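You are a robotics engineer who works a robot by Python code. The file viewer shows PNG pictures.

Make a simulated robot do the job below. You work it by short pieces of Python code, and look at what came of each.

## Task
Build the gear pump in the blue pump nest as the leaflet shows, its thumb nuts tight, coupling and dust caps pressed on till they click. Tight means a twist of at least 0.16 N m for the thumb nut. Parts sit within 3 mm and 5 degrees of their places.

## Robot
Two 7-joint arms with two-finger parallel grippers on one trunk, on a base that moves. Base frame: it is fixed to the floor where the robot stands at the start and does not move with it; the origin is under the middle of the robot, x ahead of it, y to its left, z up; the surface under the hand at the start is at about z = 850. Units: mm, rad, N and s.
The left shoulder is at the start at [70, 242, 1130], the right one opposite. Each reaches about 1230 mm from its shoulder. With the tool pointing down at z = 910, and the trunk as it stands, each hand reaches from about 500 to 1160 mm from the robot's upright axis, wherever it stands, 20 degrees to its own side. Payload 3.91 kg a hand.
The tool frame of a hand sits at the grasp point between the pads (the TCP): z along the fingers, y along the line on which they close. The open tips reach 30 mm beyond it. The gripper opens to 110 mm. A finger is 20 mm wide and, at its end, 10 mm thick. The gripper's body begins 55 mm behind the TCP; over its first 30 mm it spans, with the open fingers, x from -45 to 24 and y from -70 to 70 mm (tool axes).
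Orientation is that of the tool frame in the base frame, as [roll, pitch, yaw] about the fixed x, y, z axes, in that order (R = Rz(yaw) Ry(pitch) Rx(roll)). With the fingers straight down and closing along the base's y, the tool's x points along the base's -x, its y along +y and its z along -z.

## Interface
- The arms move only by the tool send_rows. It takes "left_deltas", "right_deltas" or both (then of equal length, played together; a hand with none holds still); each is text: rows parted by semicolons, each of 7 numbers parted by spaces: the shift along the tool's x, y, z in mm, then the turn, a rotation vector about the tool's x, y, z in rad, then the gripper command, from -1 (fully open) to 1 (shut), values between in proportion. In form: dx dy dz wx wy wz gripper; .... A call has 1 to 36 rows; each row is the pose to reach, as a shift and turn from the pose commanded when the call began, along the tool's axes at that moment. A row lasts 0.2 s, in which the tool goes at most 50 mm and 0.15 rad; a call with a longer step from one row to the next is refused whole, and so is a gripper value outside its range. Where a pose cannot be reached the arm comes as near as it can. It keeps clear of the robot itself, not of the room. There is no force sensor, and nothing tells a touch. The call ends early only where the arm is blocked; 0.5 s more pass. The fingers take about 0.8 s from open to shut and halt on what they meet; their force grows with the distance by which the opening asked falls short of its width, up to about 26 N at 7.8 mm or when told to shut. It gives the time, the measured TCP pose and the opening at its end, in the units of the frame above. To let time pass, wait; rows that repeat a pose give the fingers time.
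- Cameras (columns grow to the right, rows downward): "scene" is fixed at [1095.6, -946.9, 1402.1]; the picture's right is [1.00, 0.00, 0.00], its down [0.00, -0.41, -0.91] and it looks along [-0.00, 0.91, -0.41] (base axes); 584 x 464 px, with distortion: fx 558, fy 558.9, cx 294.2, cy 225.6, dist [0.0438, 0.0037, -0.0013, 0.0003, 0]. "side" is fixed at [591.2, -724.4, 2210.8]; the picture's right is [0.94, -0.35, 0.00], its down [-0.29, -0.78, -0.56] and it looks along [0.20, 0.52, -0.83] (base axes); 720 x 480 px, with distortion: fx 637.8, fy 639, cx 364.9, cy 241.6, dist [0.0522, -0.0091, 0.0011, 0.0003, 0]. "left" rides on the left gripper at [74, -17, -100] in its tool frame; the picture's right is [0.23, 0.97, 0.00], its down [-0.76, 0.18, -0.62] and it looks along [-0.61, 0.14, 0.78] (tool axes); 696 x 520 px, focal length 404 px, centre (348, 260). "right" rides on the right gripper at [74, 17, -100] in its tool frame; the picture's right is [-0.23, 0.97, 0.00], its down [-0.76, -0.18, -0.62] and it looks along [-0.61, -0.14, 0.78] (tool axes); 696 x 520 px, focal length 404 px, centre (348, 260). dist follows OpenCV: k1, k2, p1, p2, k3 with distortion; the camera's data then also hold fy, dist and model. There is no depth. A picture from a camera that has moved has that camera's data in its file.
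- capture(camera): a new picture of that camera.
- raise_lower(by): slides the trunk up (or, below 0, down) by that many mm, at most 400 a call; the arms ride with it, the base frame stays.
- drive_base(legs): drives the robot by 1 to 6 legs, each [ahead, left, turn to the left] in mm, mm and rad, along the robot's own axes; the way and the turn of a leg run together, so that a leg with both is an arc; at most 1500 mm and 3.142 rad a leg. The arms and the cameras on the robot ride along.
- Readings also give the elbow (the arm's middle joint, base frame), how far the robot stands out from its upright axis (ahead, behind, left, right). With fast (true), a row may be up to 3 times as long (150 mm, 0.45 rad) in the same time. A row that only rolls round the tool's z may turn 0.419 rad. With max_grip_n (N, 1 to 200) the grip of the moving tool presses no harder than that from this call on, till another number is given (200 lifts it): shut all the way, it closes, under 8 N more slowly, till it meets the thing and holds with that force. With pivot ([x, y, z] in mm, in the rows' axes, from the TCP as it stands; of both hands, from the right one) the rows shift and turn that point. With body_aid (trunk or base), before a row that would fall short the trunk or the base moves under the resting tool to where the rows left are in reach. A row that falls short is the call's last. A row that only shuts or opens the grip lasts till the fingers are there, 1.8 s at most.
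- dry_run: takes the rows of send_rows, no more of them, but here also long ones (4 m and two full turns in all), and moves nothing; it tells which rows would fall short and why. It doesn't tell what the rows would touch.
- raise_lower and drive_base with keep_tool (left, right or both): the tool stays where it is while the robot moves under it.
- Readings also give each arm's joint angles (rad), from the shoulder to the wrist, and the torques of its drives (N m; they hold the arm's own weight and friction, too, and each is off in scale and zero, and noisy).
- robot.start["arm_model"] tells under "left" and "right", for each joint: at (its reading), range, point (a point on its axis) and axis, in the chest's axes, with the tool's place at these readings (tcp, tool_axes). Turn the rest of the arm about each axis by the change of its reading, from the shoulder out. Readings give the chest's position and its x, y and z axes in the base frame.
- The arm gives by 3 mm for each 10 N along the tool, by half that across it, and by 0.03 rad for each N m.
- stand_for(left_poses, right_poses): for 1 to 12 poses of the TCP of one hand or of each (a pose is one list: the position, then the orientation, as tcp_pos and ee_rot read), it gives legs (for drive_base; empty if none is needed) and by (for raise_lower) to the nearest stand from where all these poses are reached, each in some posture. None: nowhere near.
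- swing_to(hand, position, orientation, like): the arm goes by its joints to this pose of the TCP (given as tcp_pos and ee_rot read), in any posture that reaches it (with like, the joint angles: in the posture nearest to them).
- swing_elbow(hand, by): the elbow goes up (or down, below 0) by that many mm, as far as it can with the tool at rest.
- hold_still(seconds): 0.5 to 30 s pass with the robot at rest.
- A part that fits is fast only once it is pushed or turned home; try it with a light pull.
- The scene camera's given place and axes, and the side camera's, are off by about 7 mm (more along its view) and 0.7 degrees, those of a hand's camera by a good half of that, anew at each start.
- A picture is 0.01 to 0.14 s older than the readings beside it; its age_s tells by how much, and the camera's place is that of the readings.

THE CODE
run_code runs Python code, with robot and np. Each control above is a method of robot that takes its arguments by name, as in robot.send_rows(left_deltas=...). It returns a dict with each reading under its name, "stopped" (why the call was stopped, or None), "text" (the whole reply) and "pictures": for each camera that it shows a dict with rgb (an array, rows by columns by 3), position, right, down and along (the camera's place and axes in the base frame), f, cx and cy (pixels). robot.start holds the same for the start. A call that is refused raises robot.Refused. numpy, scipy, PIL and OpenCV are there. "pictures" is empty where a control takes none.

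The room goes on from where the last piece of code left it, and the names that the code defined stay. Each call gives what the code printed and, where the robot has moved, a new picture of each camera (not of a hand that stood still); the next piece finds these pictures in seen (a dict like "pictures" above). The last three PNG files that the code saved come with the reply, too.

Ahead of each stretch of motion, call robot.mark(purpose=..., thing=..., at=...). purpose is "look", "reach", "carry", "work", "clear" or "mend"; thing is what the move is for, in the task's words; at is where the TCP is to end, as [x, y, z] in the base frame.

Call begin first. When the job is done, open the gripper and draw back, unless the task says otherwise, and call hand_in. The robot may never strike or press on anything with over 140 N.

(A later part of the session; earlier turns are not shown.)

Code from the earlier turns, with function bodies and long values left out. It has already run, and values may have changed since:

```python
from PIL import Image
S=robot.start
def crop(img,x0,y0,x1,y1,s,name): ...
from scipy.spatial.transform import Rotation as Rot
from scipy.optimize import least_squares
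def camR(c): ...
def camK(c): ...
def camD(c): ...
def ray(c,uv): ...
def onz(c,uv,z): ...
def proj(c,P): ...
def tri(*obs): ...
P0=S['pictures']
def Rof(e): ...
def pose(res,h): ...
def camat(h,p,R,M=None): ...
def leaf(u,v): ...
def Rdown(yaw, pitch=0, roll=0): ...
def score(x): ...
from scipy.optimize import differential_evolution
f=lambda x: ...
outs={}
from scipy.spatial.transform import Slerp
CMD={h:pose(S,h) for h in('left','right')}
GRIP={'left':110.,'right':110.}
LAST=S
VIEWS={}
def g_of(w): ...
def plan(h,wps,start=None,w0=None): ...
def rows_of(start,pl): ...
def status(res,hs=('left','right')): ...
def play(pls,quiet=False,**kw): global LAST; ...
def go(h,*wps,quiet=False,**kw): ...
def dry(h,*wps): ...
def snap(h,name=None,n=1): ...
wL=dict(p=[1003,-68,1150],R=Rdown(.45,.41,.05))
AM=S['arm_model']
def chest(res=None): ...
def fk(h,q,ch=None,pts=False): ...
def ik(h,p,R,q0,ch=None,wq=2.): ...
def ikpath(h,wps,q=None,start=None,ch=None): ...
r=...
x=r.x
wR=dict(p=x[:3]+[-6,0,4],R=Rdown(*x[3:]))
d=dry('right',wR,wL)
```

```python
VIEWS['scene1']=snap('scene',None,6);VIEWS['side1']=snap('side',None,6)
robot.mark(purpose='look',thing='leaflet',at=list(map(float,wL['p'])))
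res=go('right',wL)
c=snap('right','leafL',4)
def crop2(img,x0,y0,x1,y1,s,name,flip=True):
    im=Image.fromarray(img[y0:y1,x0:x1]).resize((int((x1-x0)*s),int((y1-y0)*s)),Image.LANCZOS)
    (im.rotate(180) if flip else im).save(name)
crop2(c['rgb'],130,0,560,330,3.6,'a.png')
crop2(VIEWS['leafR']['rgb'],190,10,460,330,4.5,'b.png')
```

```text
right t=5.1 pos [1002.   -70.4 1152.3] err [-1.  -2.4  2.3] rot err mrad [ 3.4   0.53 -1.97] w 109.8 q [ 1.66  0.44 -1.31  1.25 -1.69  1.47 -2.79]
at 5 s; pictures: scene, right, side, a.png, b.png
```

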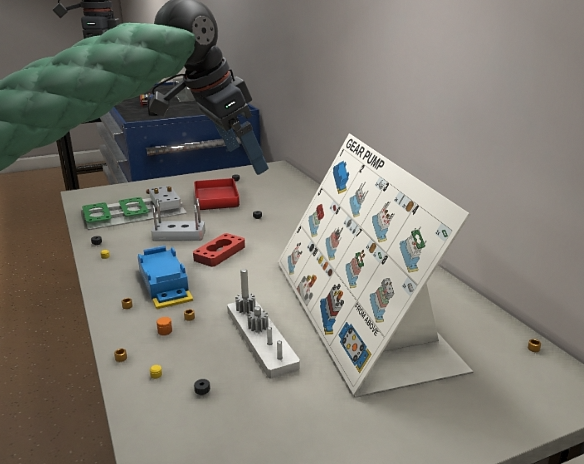

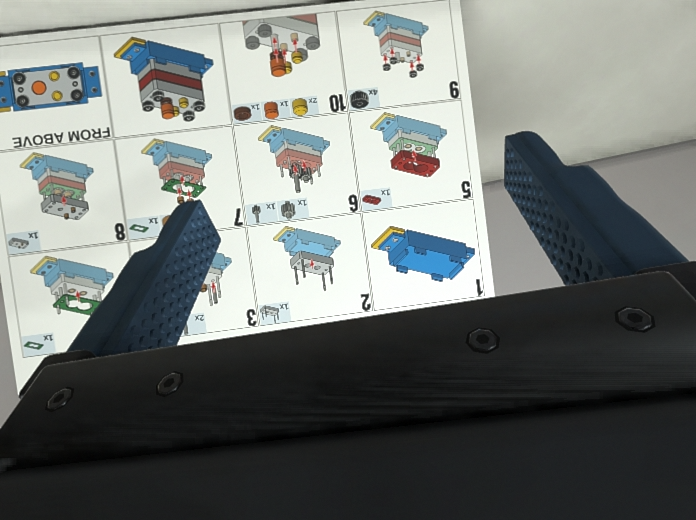

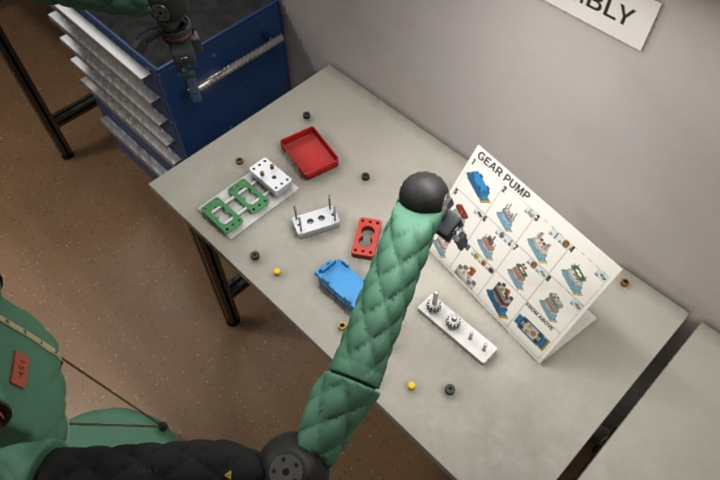

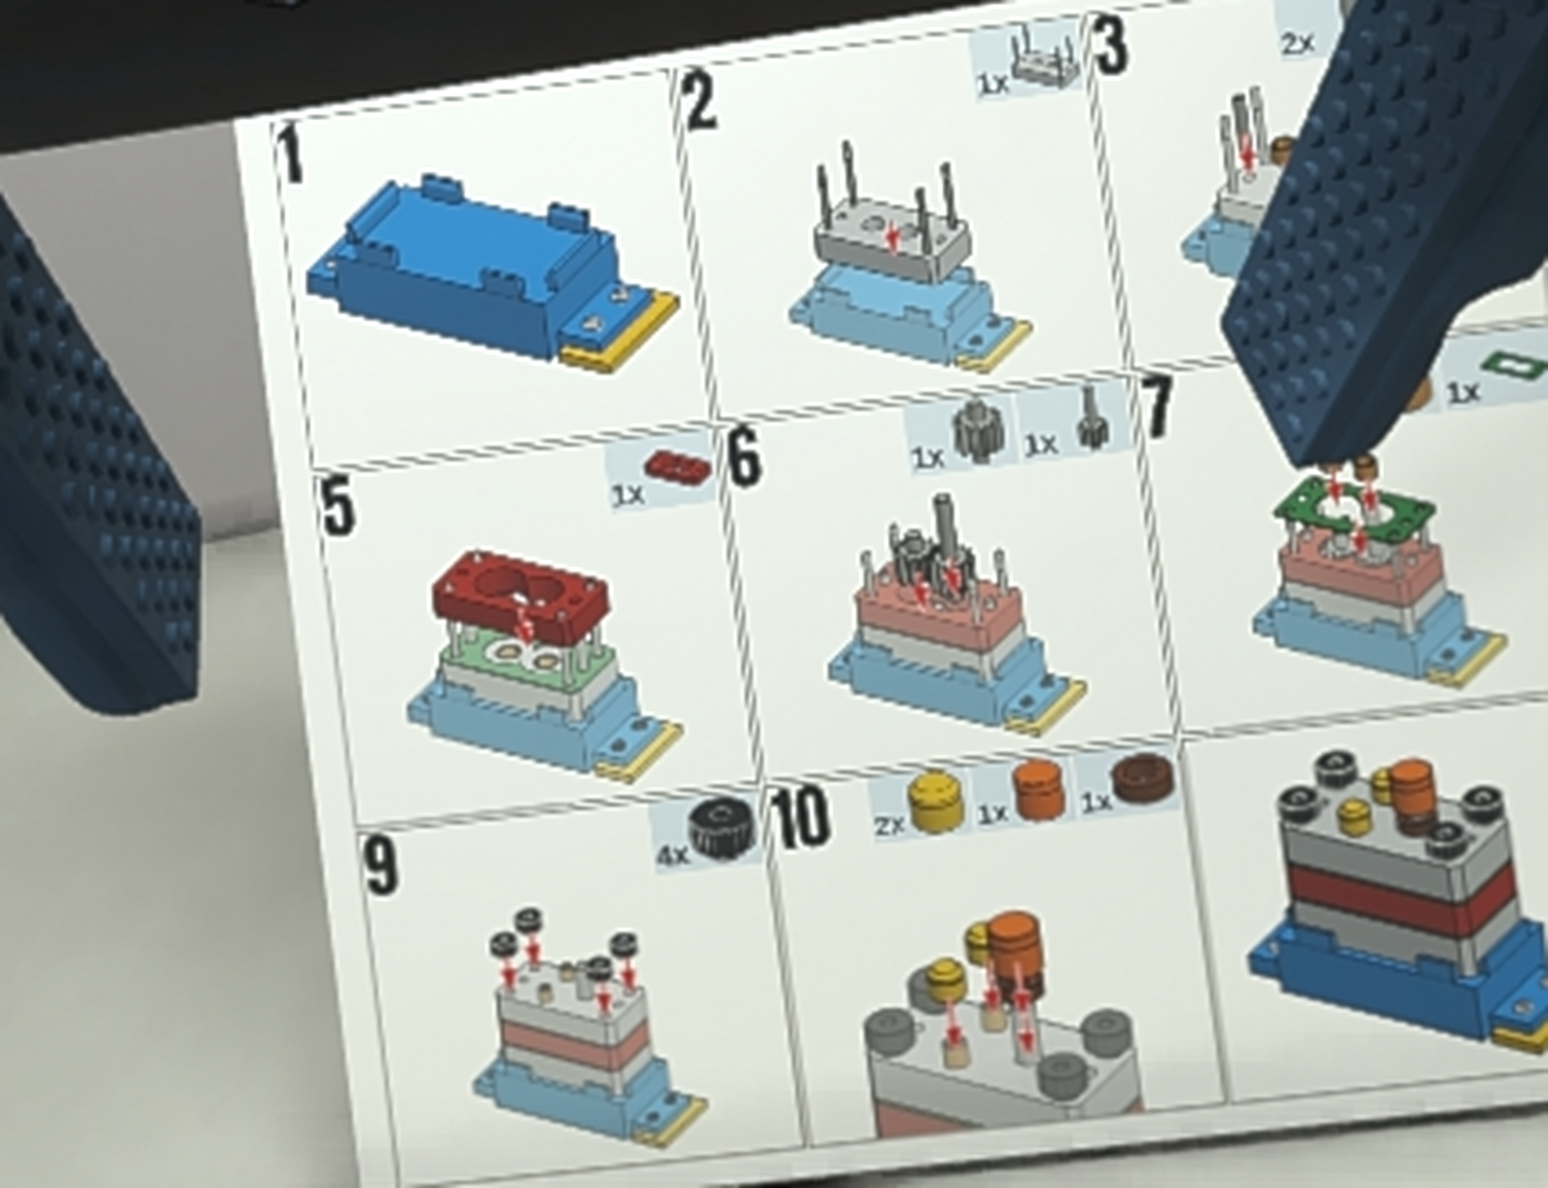

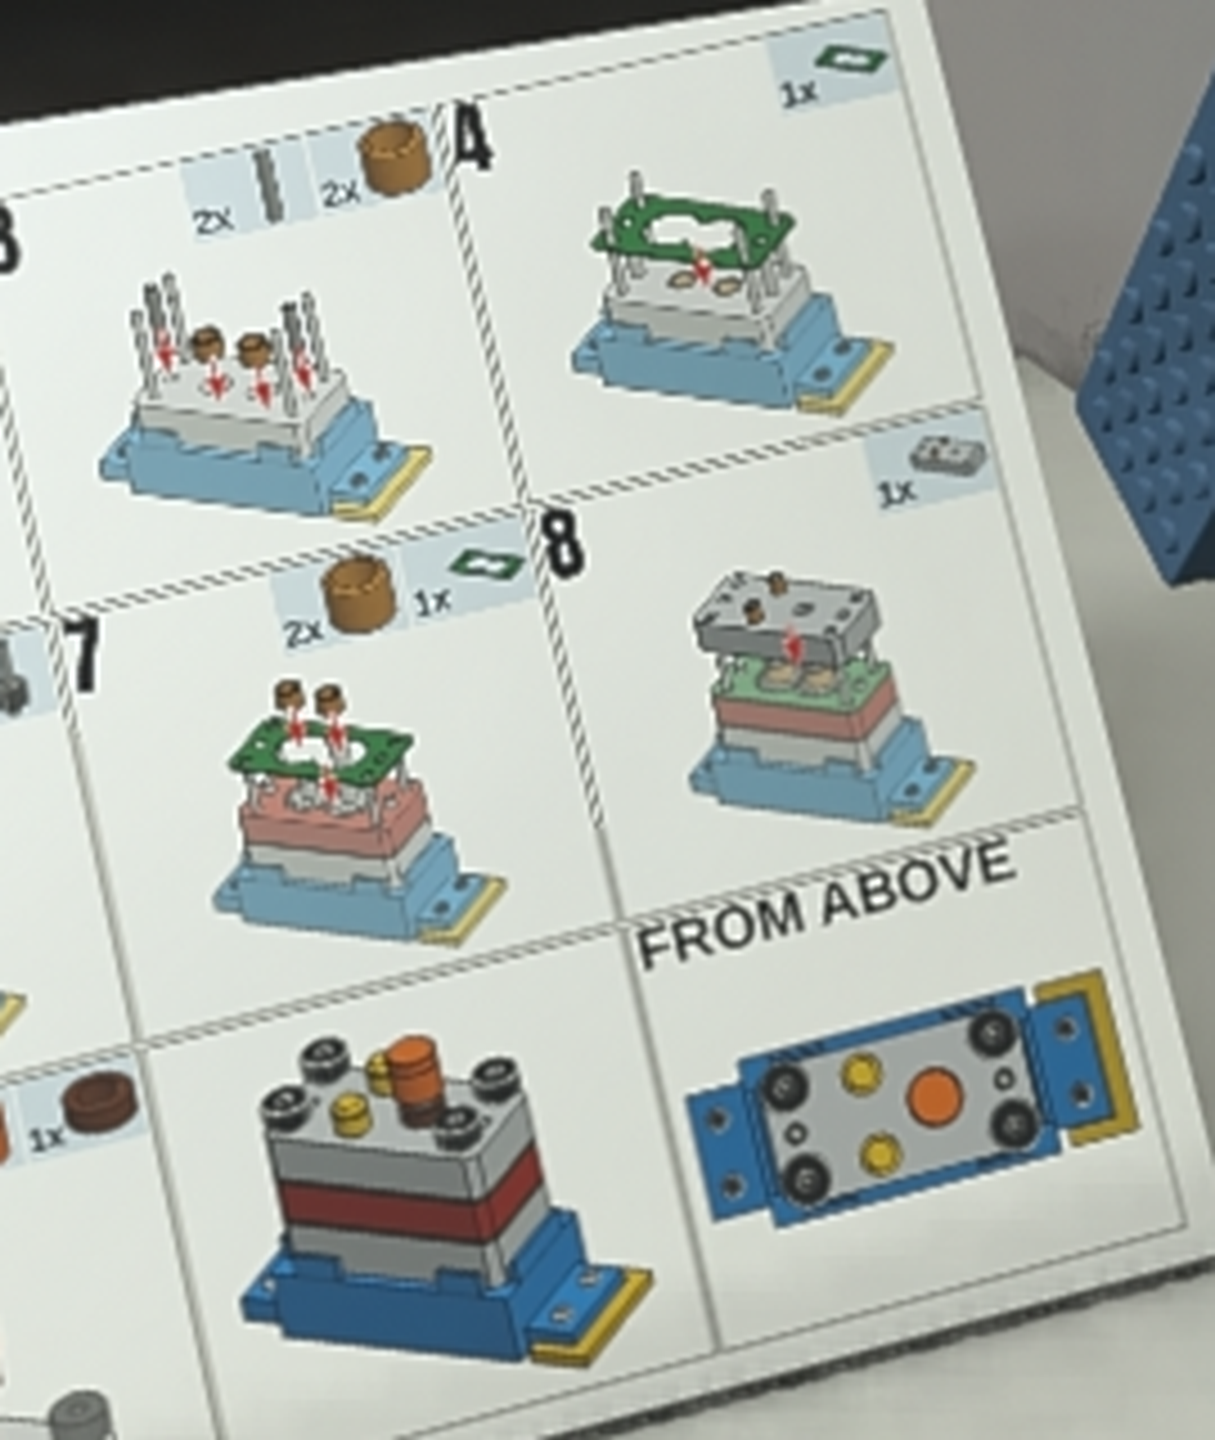

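```python
from PIL import ImageDraw
def zoom(c,x0,y0,x1,y1,s,name=None,pts=None,lines=None,grid=10,gamma=1.0,col=(255,0,255)):
    img=c['rgb'] if isinstance(c,dict) else c
    x0,y0,x1,y1=map(int,(x0,y0,x1,y1))
    a=np.array(Image.fromarray(img).crop((x0,y0,x1,y1)).resize(((x1-x0)*s,(y1-y0)*s),Image.BICUBIC))
    if gamma!=1: a=(255*(a/255.)**gamma).astype(np.uint8)
    im=Image.fromarray(a);d=ImageDraw.Draw(im)
    T=lambda p:((p[0]-x0+.5)*s-.5,(p[1]-y0+.5)*s-.5)
    if grid:
        for x in range(-(-x0//grid)*grid,x1,grid):
            X=T((x,0))[0];d.line([(X,0),(X,6)],fill=(255,0,0));d.text((X+2,6),str(x),fill=(255,0,0))
        for y in range(-(-y0//grid)*grid,y1,grid):
            Y=T((0,y))[1];d.line([(0,Y),(6,Y)],fill=(255,0,0));d.text((8,Y-5),str(y),fill=(255,0,0))
    for p in (pts if pts is not None else []):
        X,Y=T(p);d.line([(X-4,Y),(X+4,Y)],fill=col);d.line([(X,Y-4),(X,Y+4)],fill=col)
    for L in (lines or []):
        d.line([T(p) for p in L],fill=col,width=1)
    if name: im.save(name)
    return im
def sheet(ims,name,cols=None):
    cols=cols or len(ims);w=max(i.width for i in ims);h=max(i.height for i in ims)
    S_=Image.new('RGB',(w*cols,h*(-(-len(ims)//cols))))
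    for k,i in enumerate(ims):S_.paste(i,((k%cols)*w,(k//cols)*h))
    S_.save(name)
I3=np.eye(3)
for h,v,nm in(('right','leafL','a.png'),('left','l0','b.png')):
    ct=camat(h,np.zeros(3),I3)
    pts=proj(ct,[(x,y,z) for x in(-10,10) for y in(-55,55) for z in(30,0)]);print(pts)
    if h=='right': sheet([zoom(VIEWS[v],140,180,260,320,6,pts=pts,gamma=.6),zoom(VIEWS[v],480,115,600,255,6,pts=pts,gamma=.6)],nm)
    else: sheet([zoom(VIEWS[v],100,115,220,255,6,pts=pts,gamma=.6),zoom(VIEWS[v],460,185,580,325,6,pts=pts,gamma=.6)],nm)
```

```text
[[220.94 248.76]
 [199.56 301.06]
 [501.2  193.81]
 [530.21 242.33]
 [198.48 207.08]
 [170.93 256.7 ]
 [501.34 142.36]
 [533.53 185.35]]
[[194.34 199.55]
 [165.39 248.62]
 [473.07 253.81]
 [494.02 306.5 ]
 [194.22 148.91]
 [162.12 192.7 ]
 [495.23 212.73]
 [522.21 262.87]]
at 5 s; pictures: a.png, b.png
```

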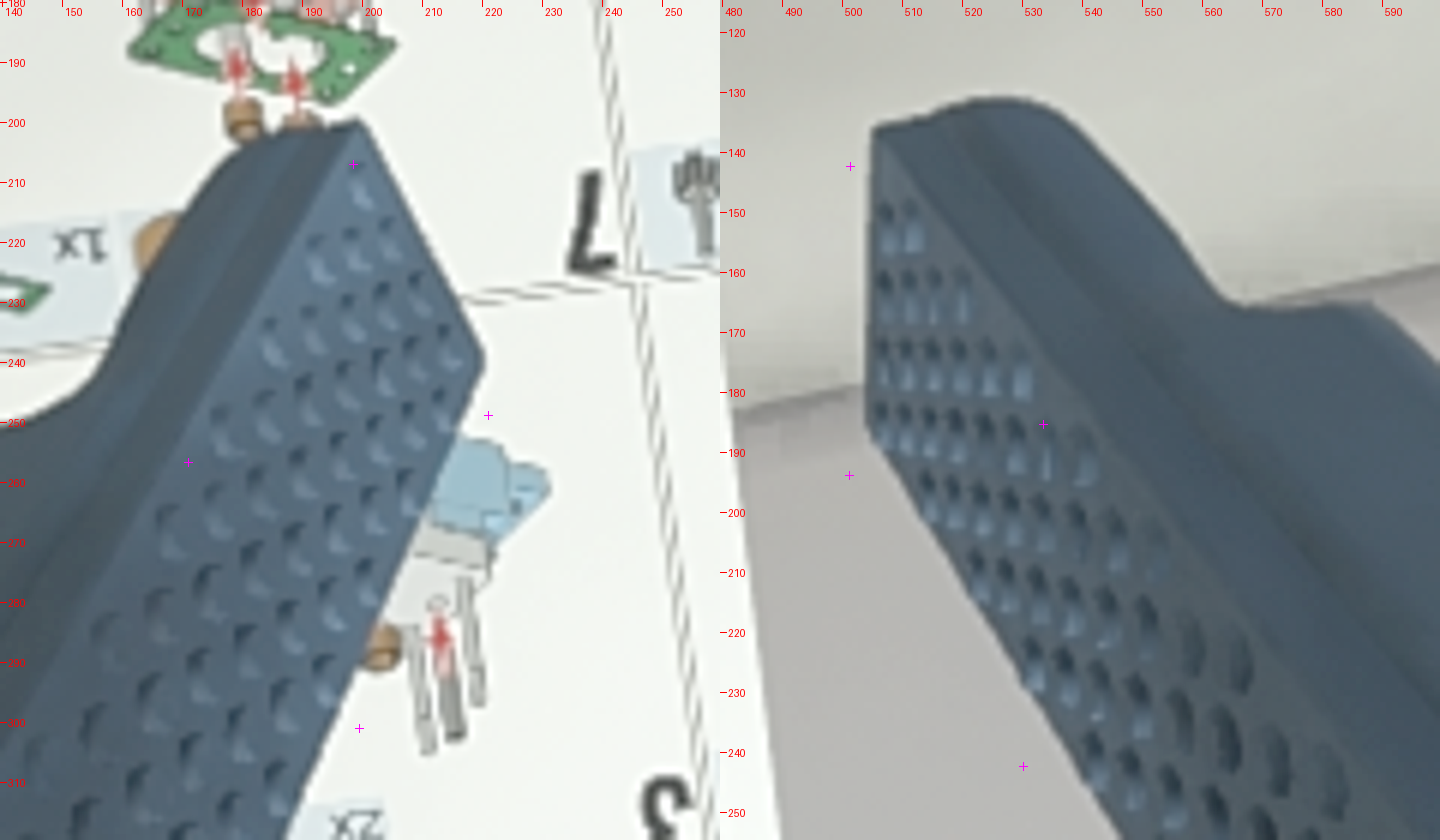

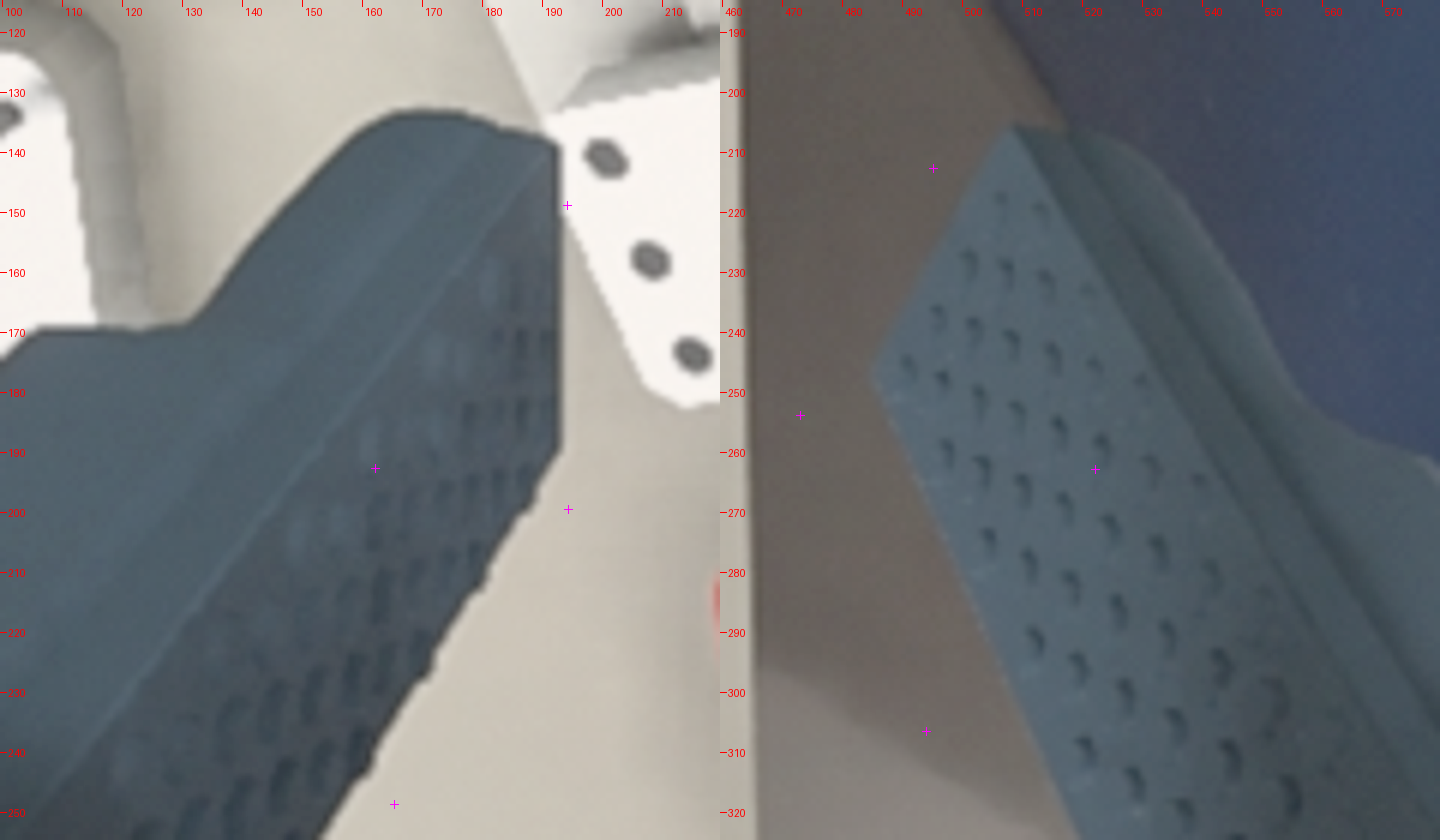

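```python
sheet([zoom(VIEWS['r0'],590,35,696,225,6),zoom(VIEWS['l0'],15,90,135,215,6)],'a.png')
zoom(VIEWS['r0'],320,85,530,250,7,'b.png')
sheet([zoom(VIEWS['side1'],280,185,390,330,6),zoom(VIEWS['scene1'],130,185,250,315,6)],'c.png')
```

```text
at 5 s; pictures: a.png, b.png, c.png
```

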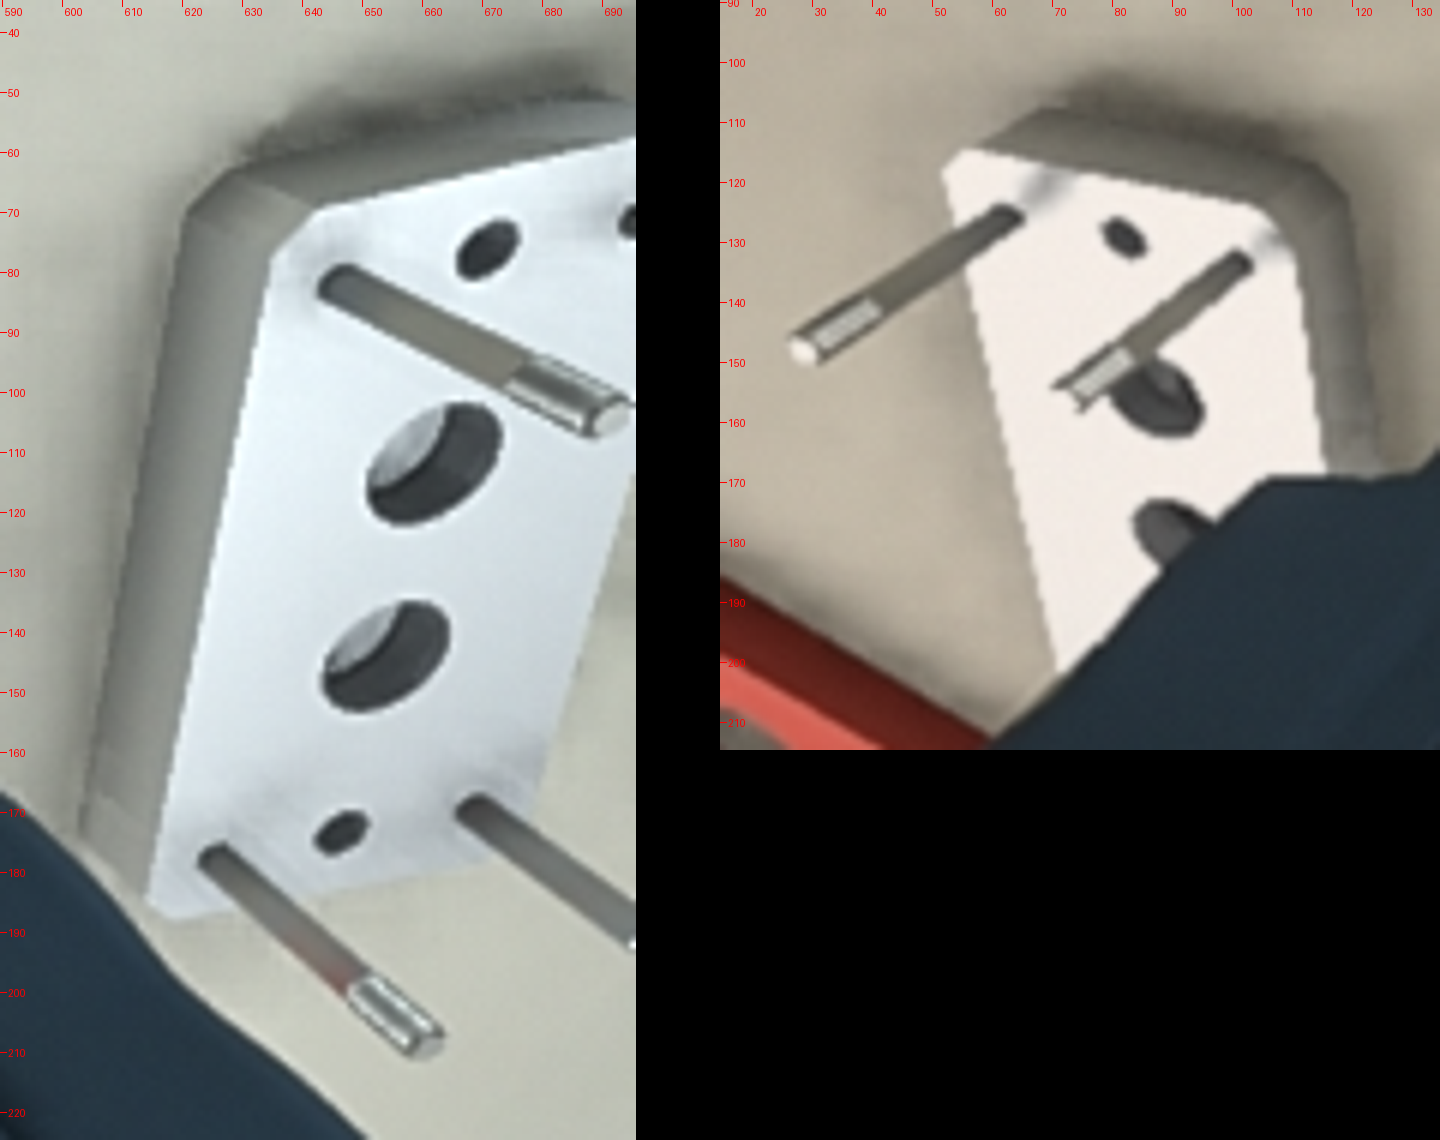

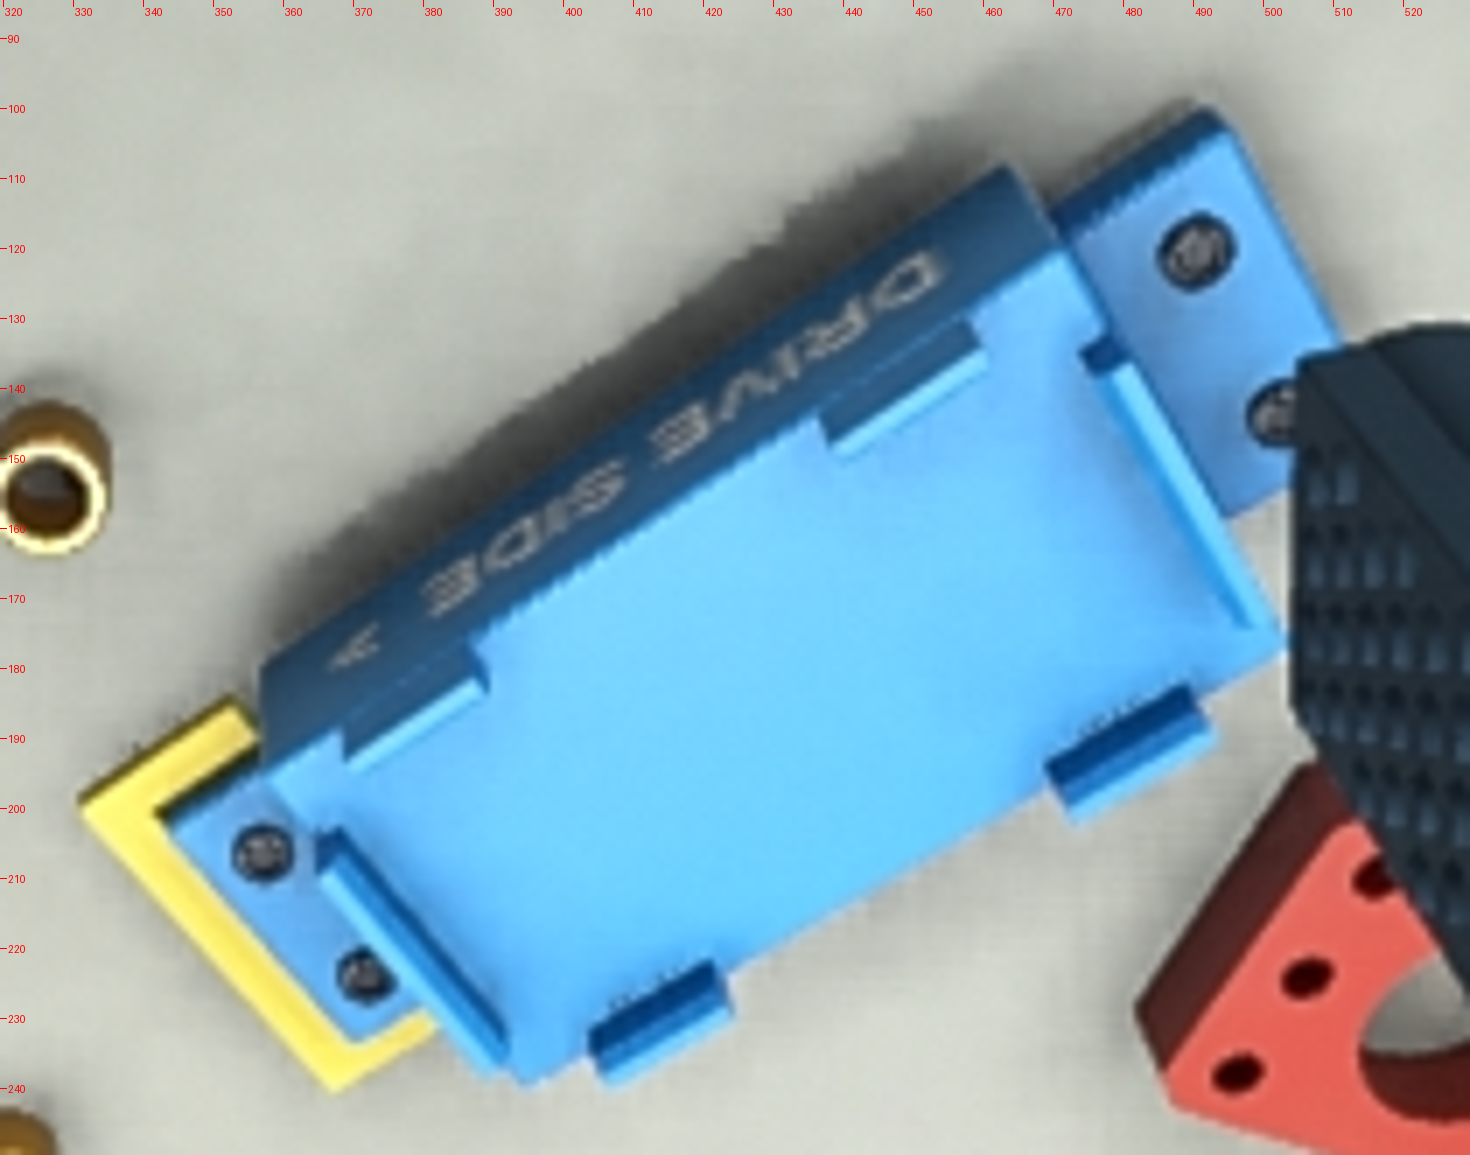

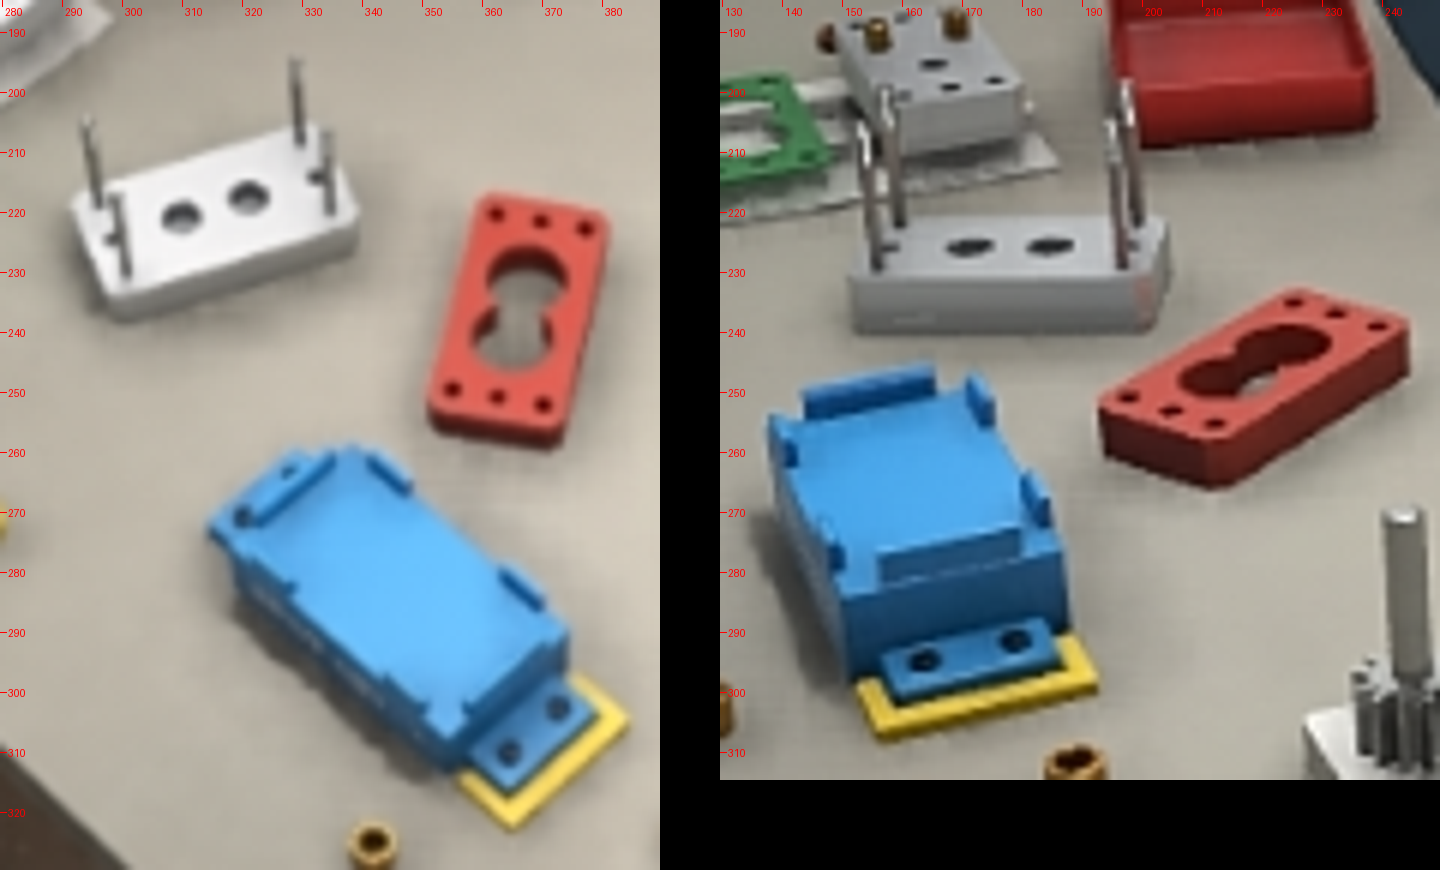

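```python
V=VIEWS;r0,l0,sd,sc=V['r0'],V['l0'],V['side1'],V['scene1']
print('dowelA',tri((r0,(670.8,76.2)),(l0,(82,129.2))))
print('boreA',tri((r0,(662,111.8)),(l0,(87.3,155.6))))
print('studA1 top',tri((r0,(691.3,104)),(l0,(28.6,148.1))))
for n,uv in dict(dA=(670.8,76.2),bA=(662,111.8),bB=(653.7,144),dB=(646.5,173.4),sA=(646.3,82),sB=(625.6,177.3),sB2=(668.7,169.4),c1=(634.5,77.6),c2=(642.5,69.2),c3=(614,184.3),c4=(618,188)).items(): print(n,onz(r0,uv,872))
print('nest c',tri((r0,(471,120.5)),(sc,(138,257)),(sd,(318.5,276))))
for n,uv in dict(a=(471,120.5),b=(503.3,178),c=(394.5,239.8),d=(357,195.5)).items(): print(n,onz(r0,uv,882))
print('nest d',tri((r0,(357,195.5)),(sc,(150.2,283.5)),(sd,(354,308.5))))
print('nest d bottom',tri((r0,(356.5,180)),(sc,(151,298.5))))
```

```text
dowelA (array([770.99, 227.54, 873.43]), [1.2, 1.2])
boreA (array([801.86, 227.96, 873.03]), [0.9, 0.9])
studA1 top (array([771.28, 207.66, 932.37]), [0.6, 0.6])
dA [772.9  228.94 872.  ]
bA [803.34 228.99 872.  ]
bB [833.8  228.73 872.  ]
dB [864.59 228.82 872.  ]
sA [773.21 209.91 872.  ]
sB [864.46 209.72 872.  ]
sB2 [864.9  248.88 872.  ]
c1 [767.17 199.46 872.  ]
c2 [761.61 204.61 872.  ]
c3 [870.06 199.92 872.  ]
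c4 [875.38 204.54 872.  ]
nest c (array([769.9 ,  61.26, 876.07]), [1.9, 5.6, 7.4])
a [768.64  61.62 882.  ]
b [831.99  89.46 882.  ]
c [880.65 -23.78 882.  ]
d [818.8  -51.44 882.  ]
nest d (array([820.56, -52.87, 878.68]), [1.1, 7.7, 8.3])
nest d bottom (array([822.04, -50.22, 848.71]), [3.0, 3.0])
at 5 s; pictures: none, as the robot has not moved
```

```python
w1=dict(p=[880,95,1060],R=Rdown(0.12,0.08));w2=dict(p=[819,229,975],R=Rdown(0),w=90)
d=dry('right',w1,w2,dict(p=[819,229,890]))
robot.mark(purpose='reach',thing='pump base',at=[819,229,890])
res=go('right',w1)
c=snap('right','r1',3)
```

```text
every row is in reach
right t=6.9 pos [ 879.5   91.3 1062.2] err [-0.5 -3.7  2.2] rot err mrad [-1.82  1.8  -0.53] w 109.8 q [ 1.63  0.24 -1.41  1.35 -1.62  1.7  -2.16]
at 7 s; pictures: scene, right, side
```

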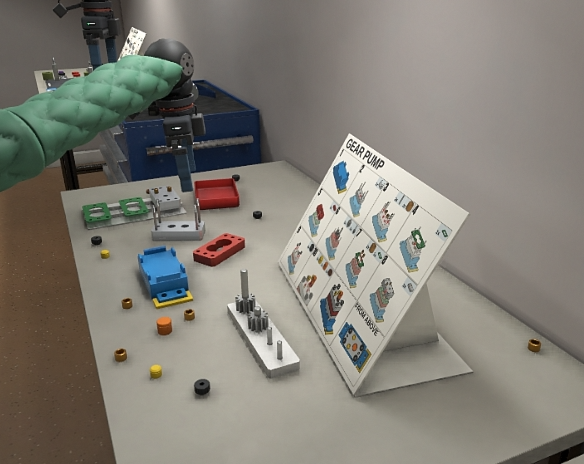

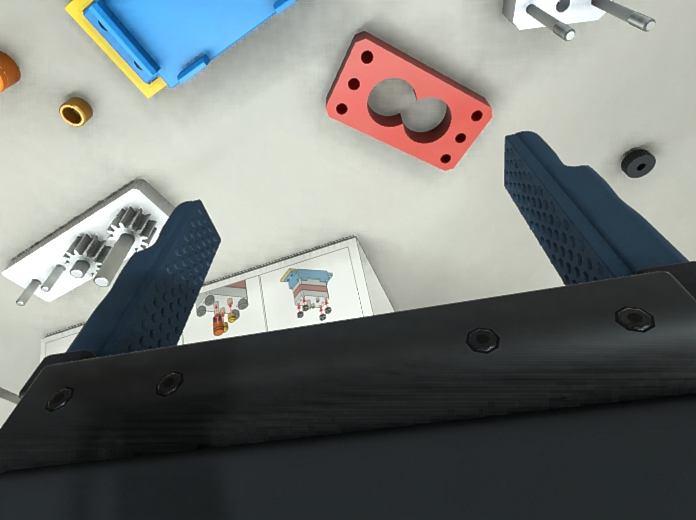

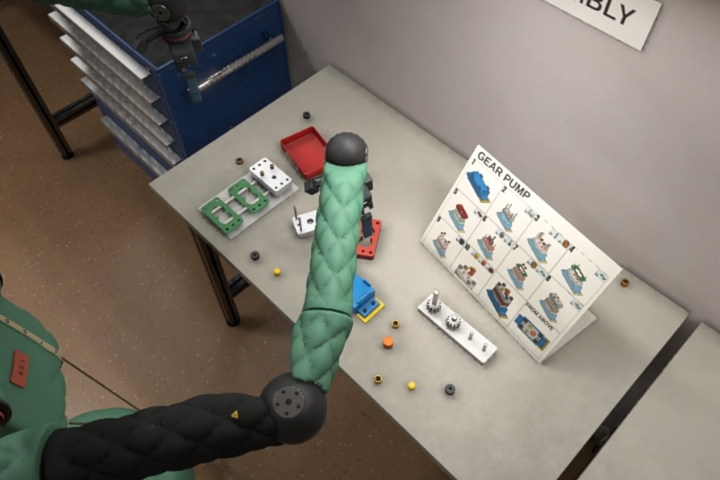

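```python
res=go('right',dict(p=[795,231,980],R=Rdown(0),w=90))
c=snap('right','r2',3)
zoom(c,180,0,520,300,4,'a.png',grid=20)
```

```text
right t=9.5 pos [792.3 230.3 982.1] err [-2.7 -0.7  2.1] rot err mrad [-4.59  2.   -0.59] w 89.9 q [ 1.56  0.07 -1.45  1.37 -1.61  1.68 -1.84]
at 10 s; pictures: scene, right, side, a.png
```

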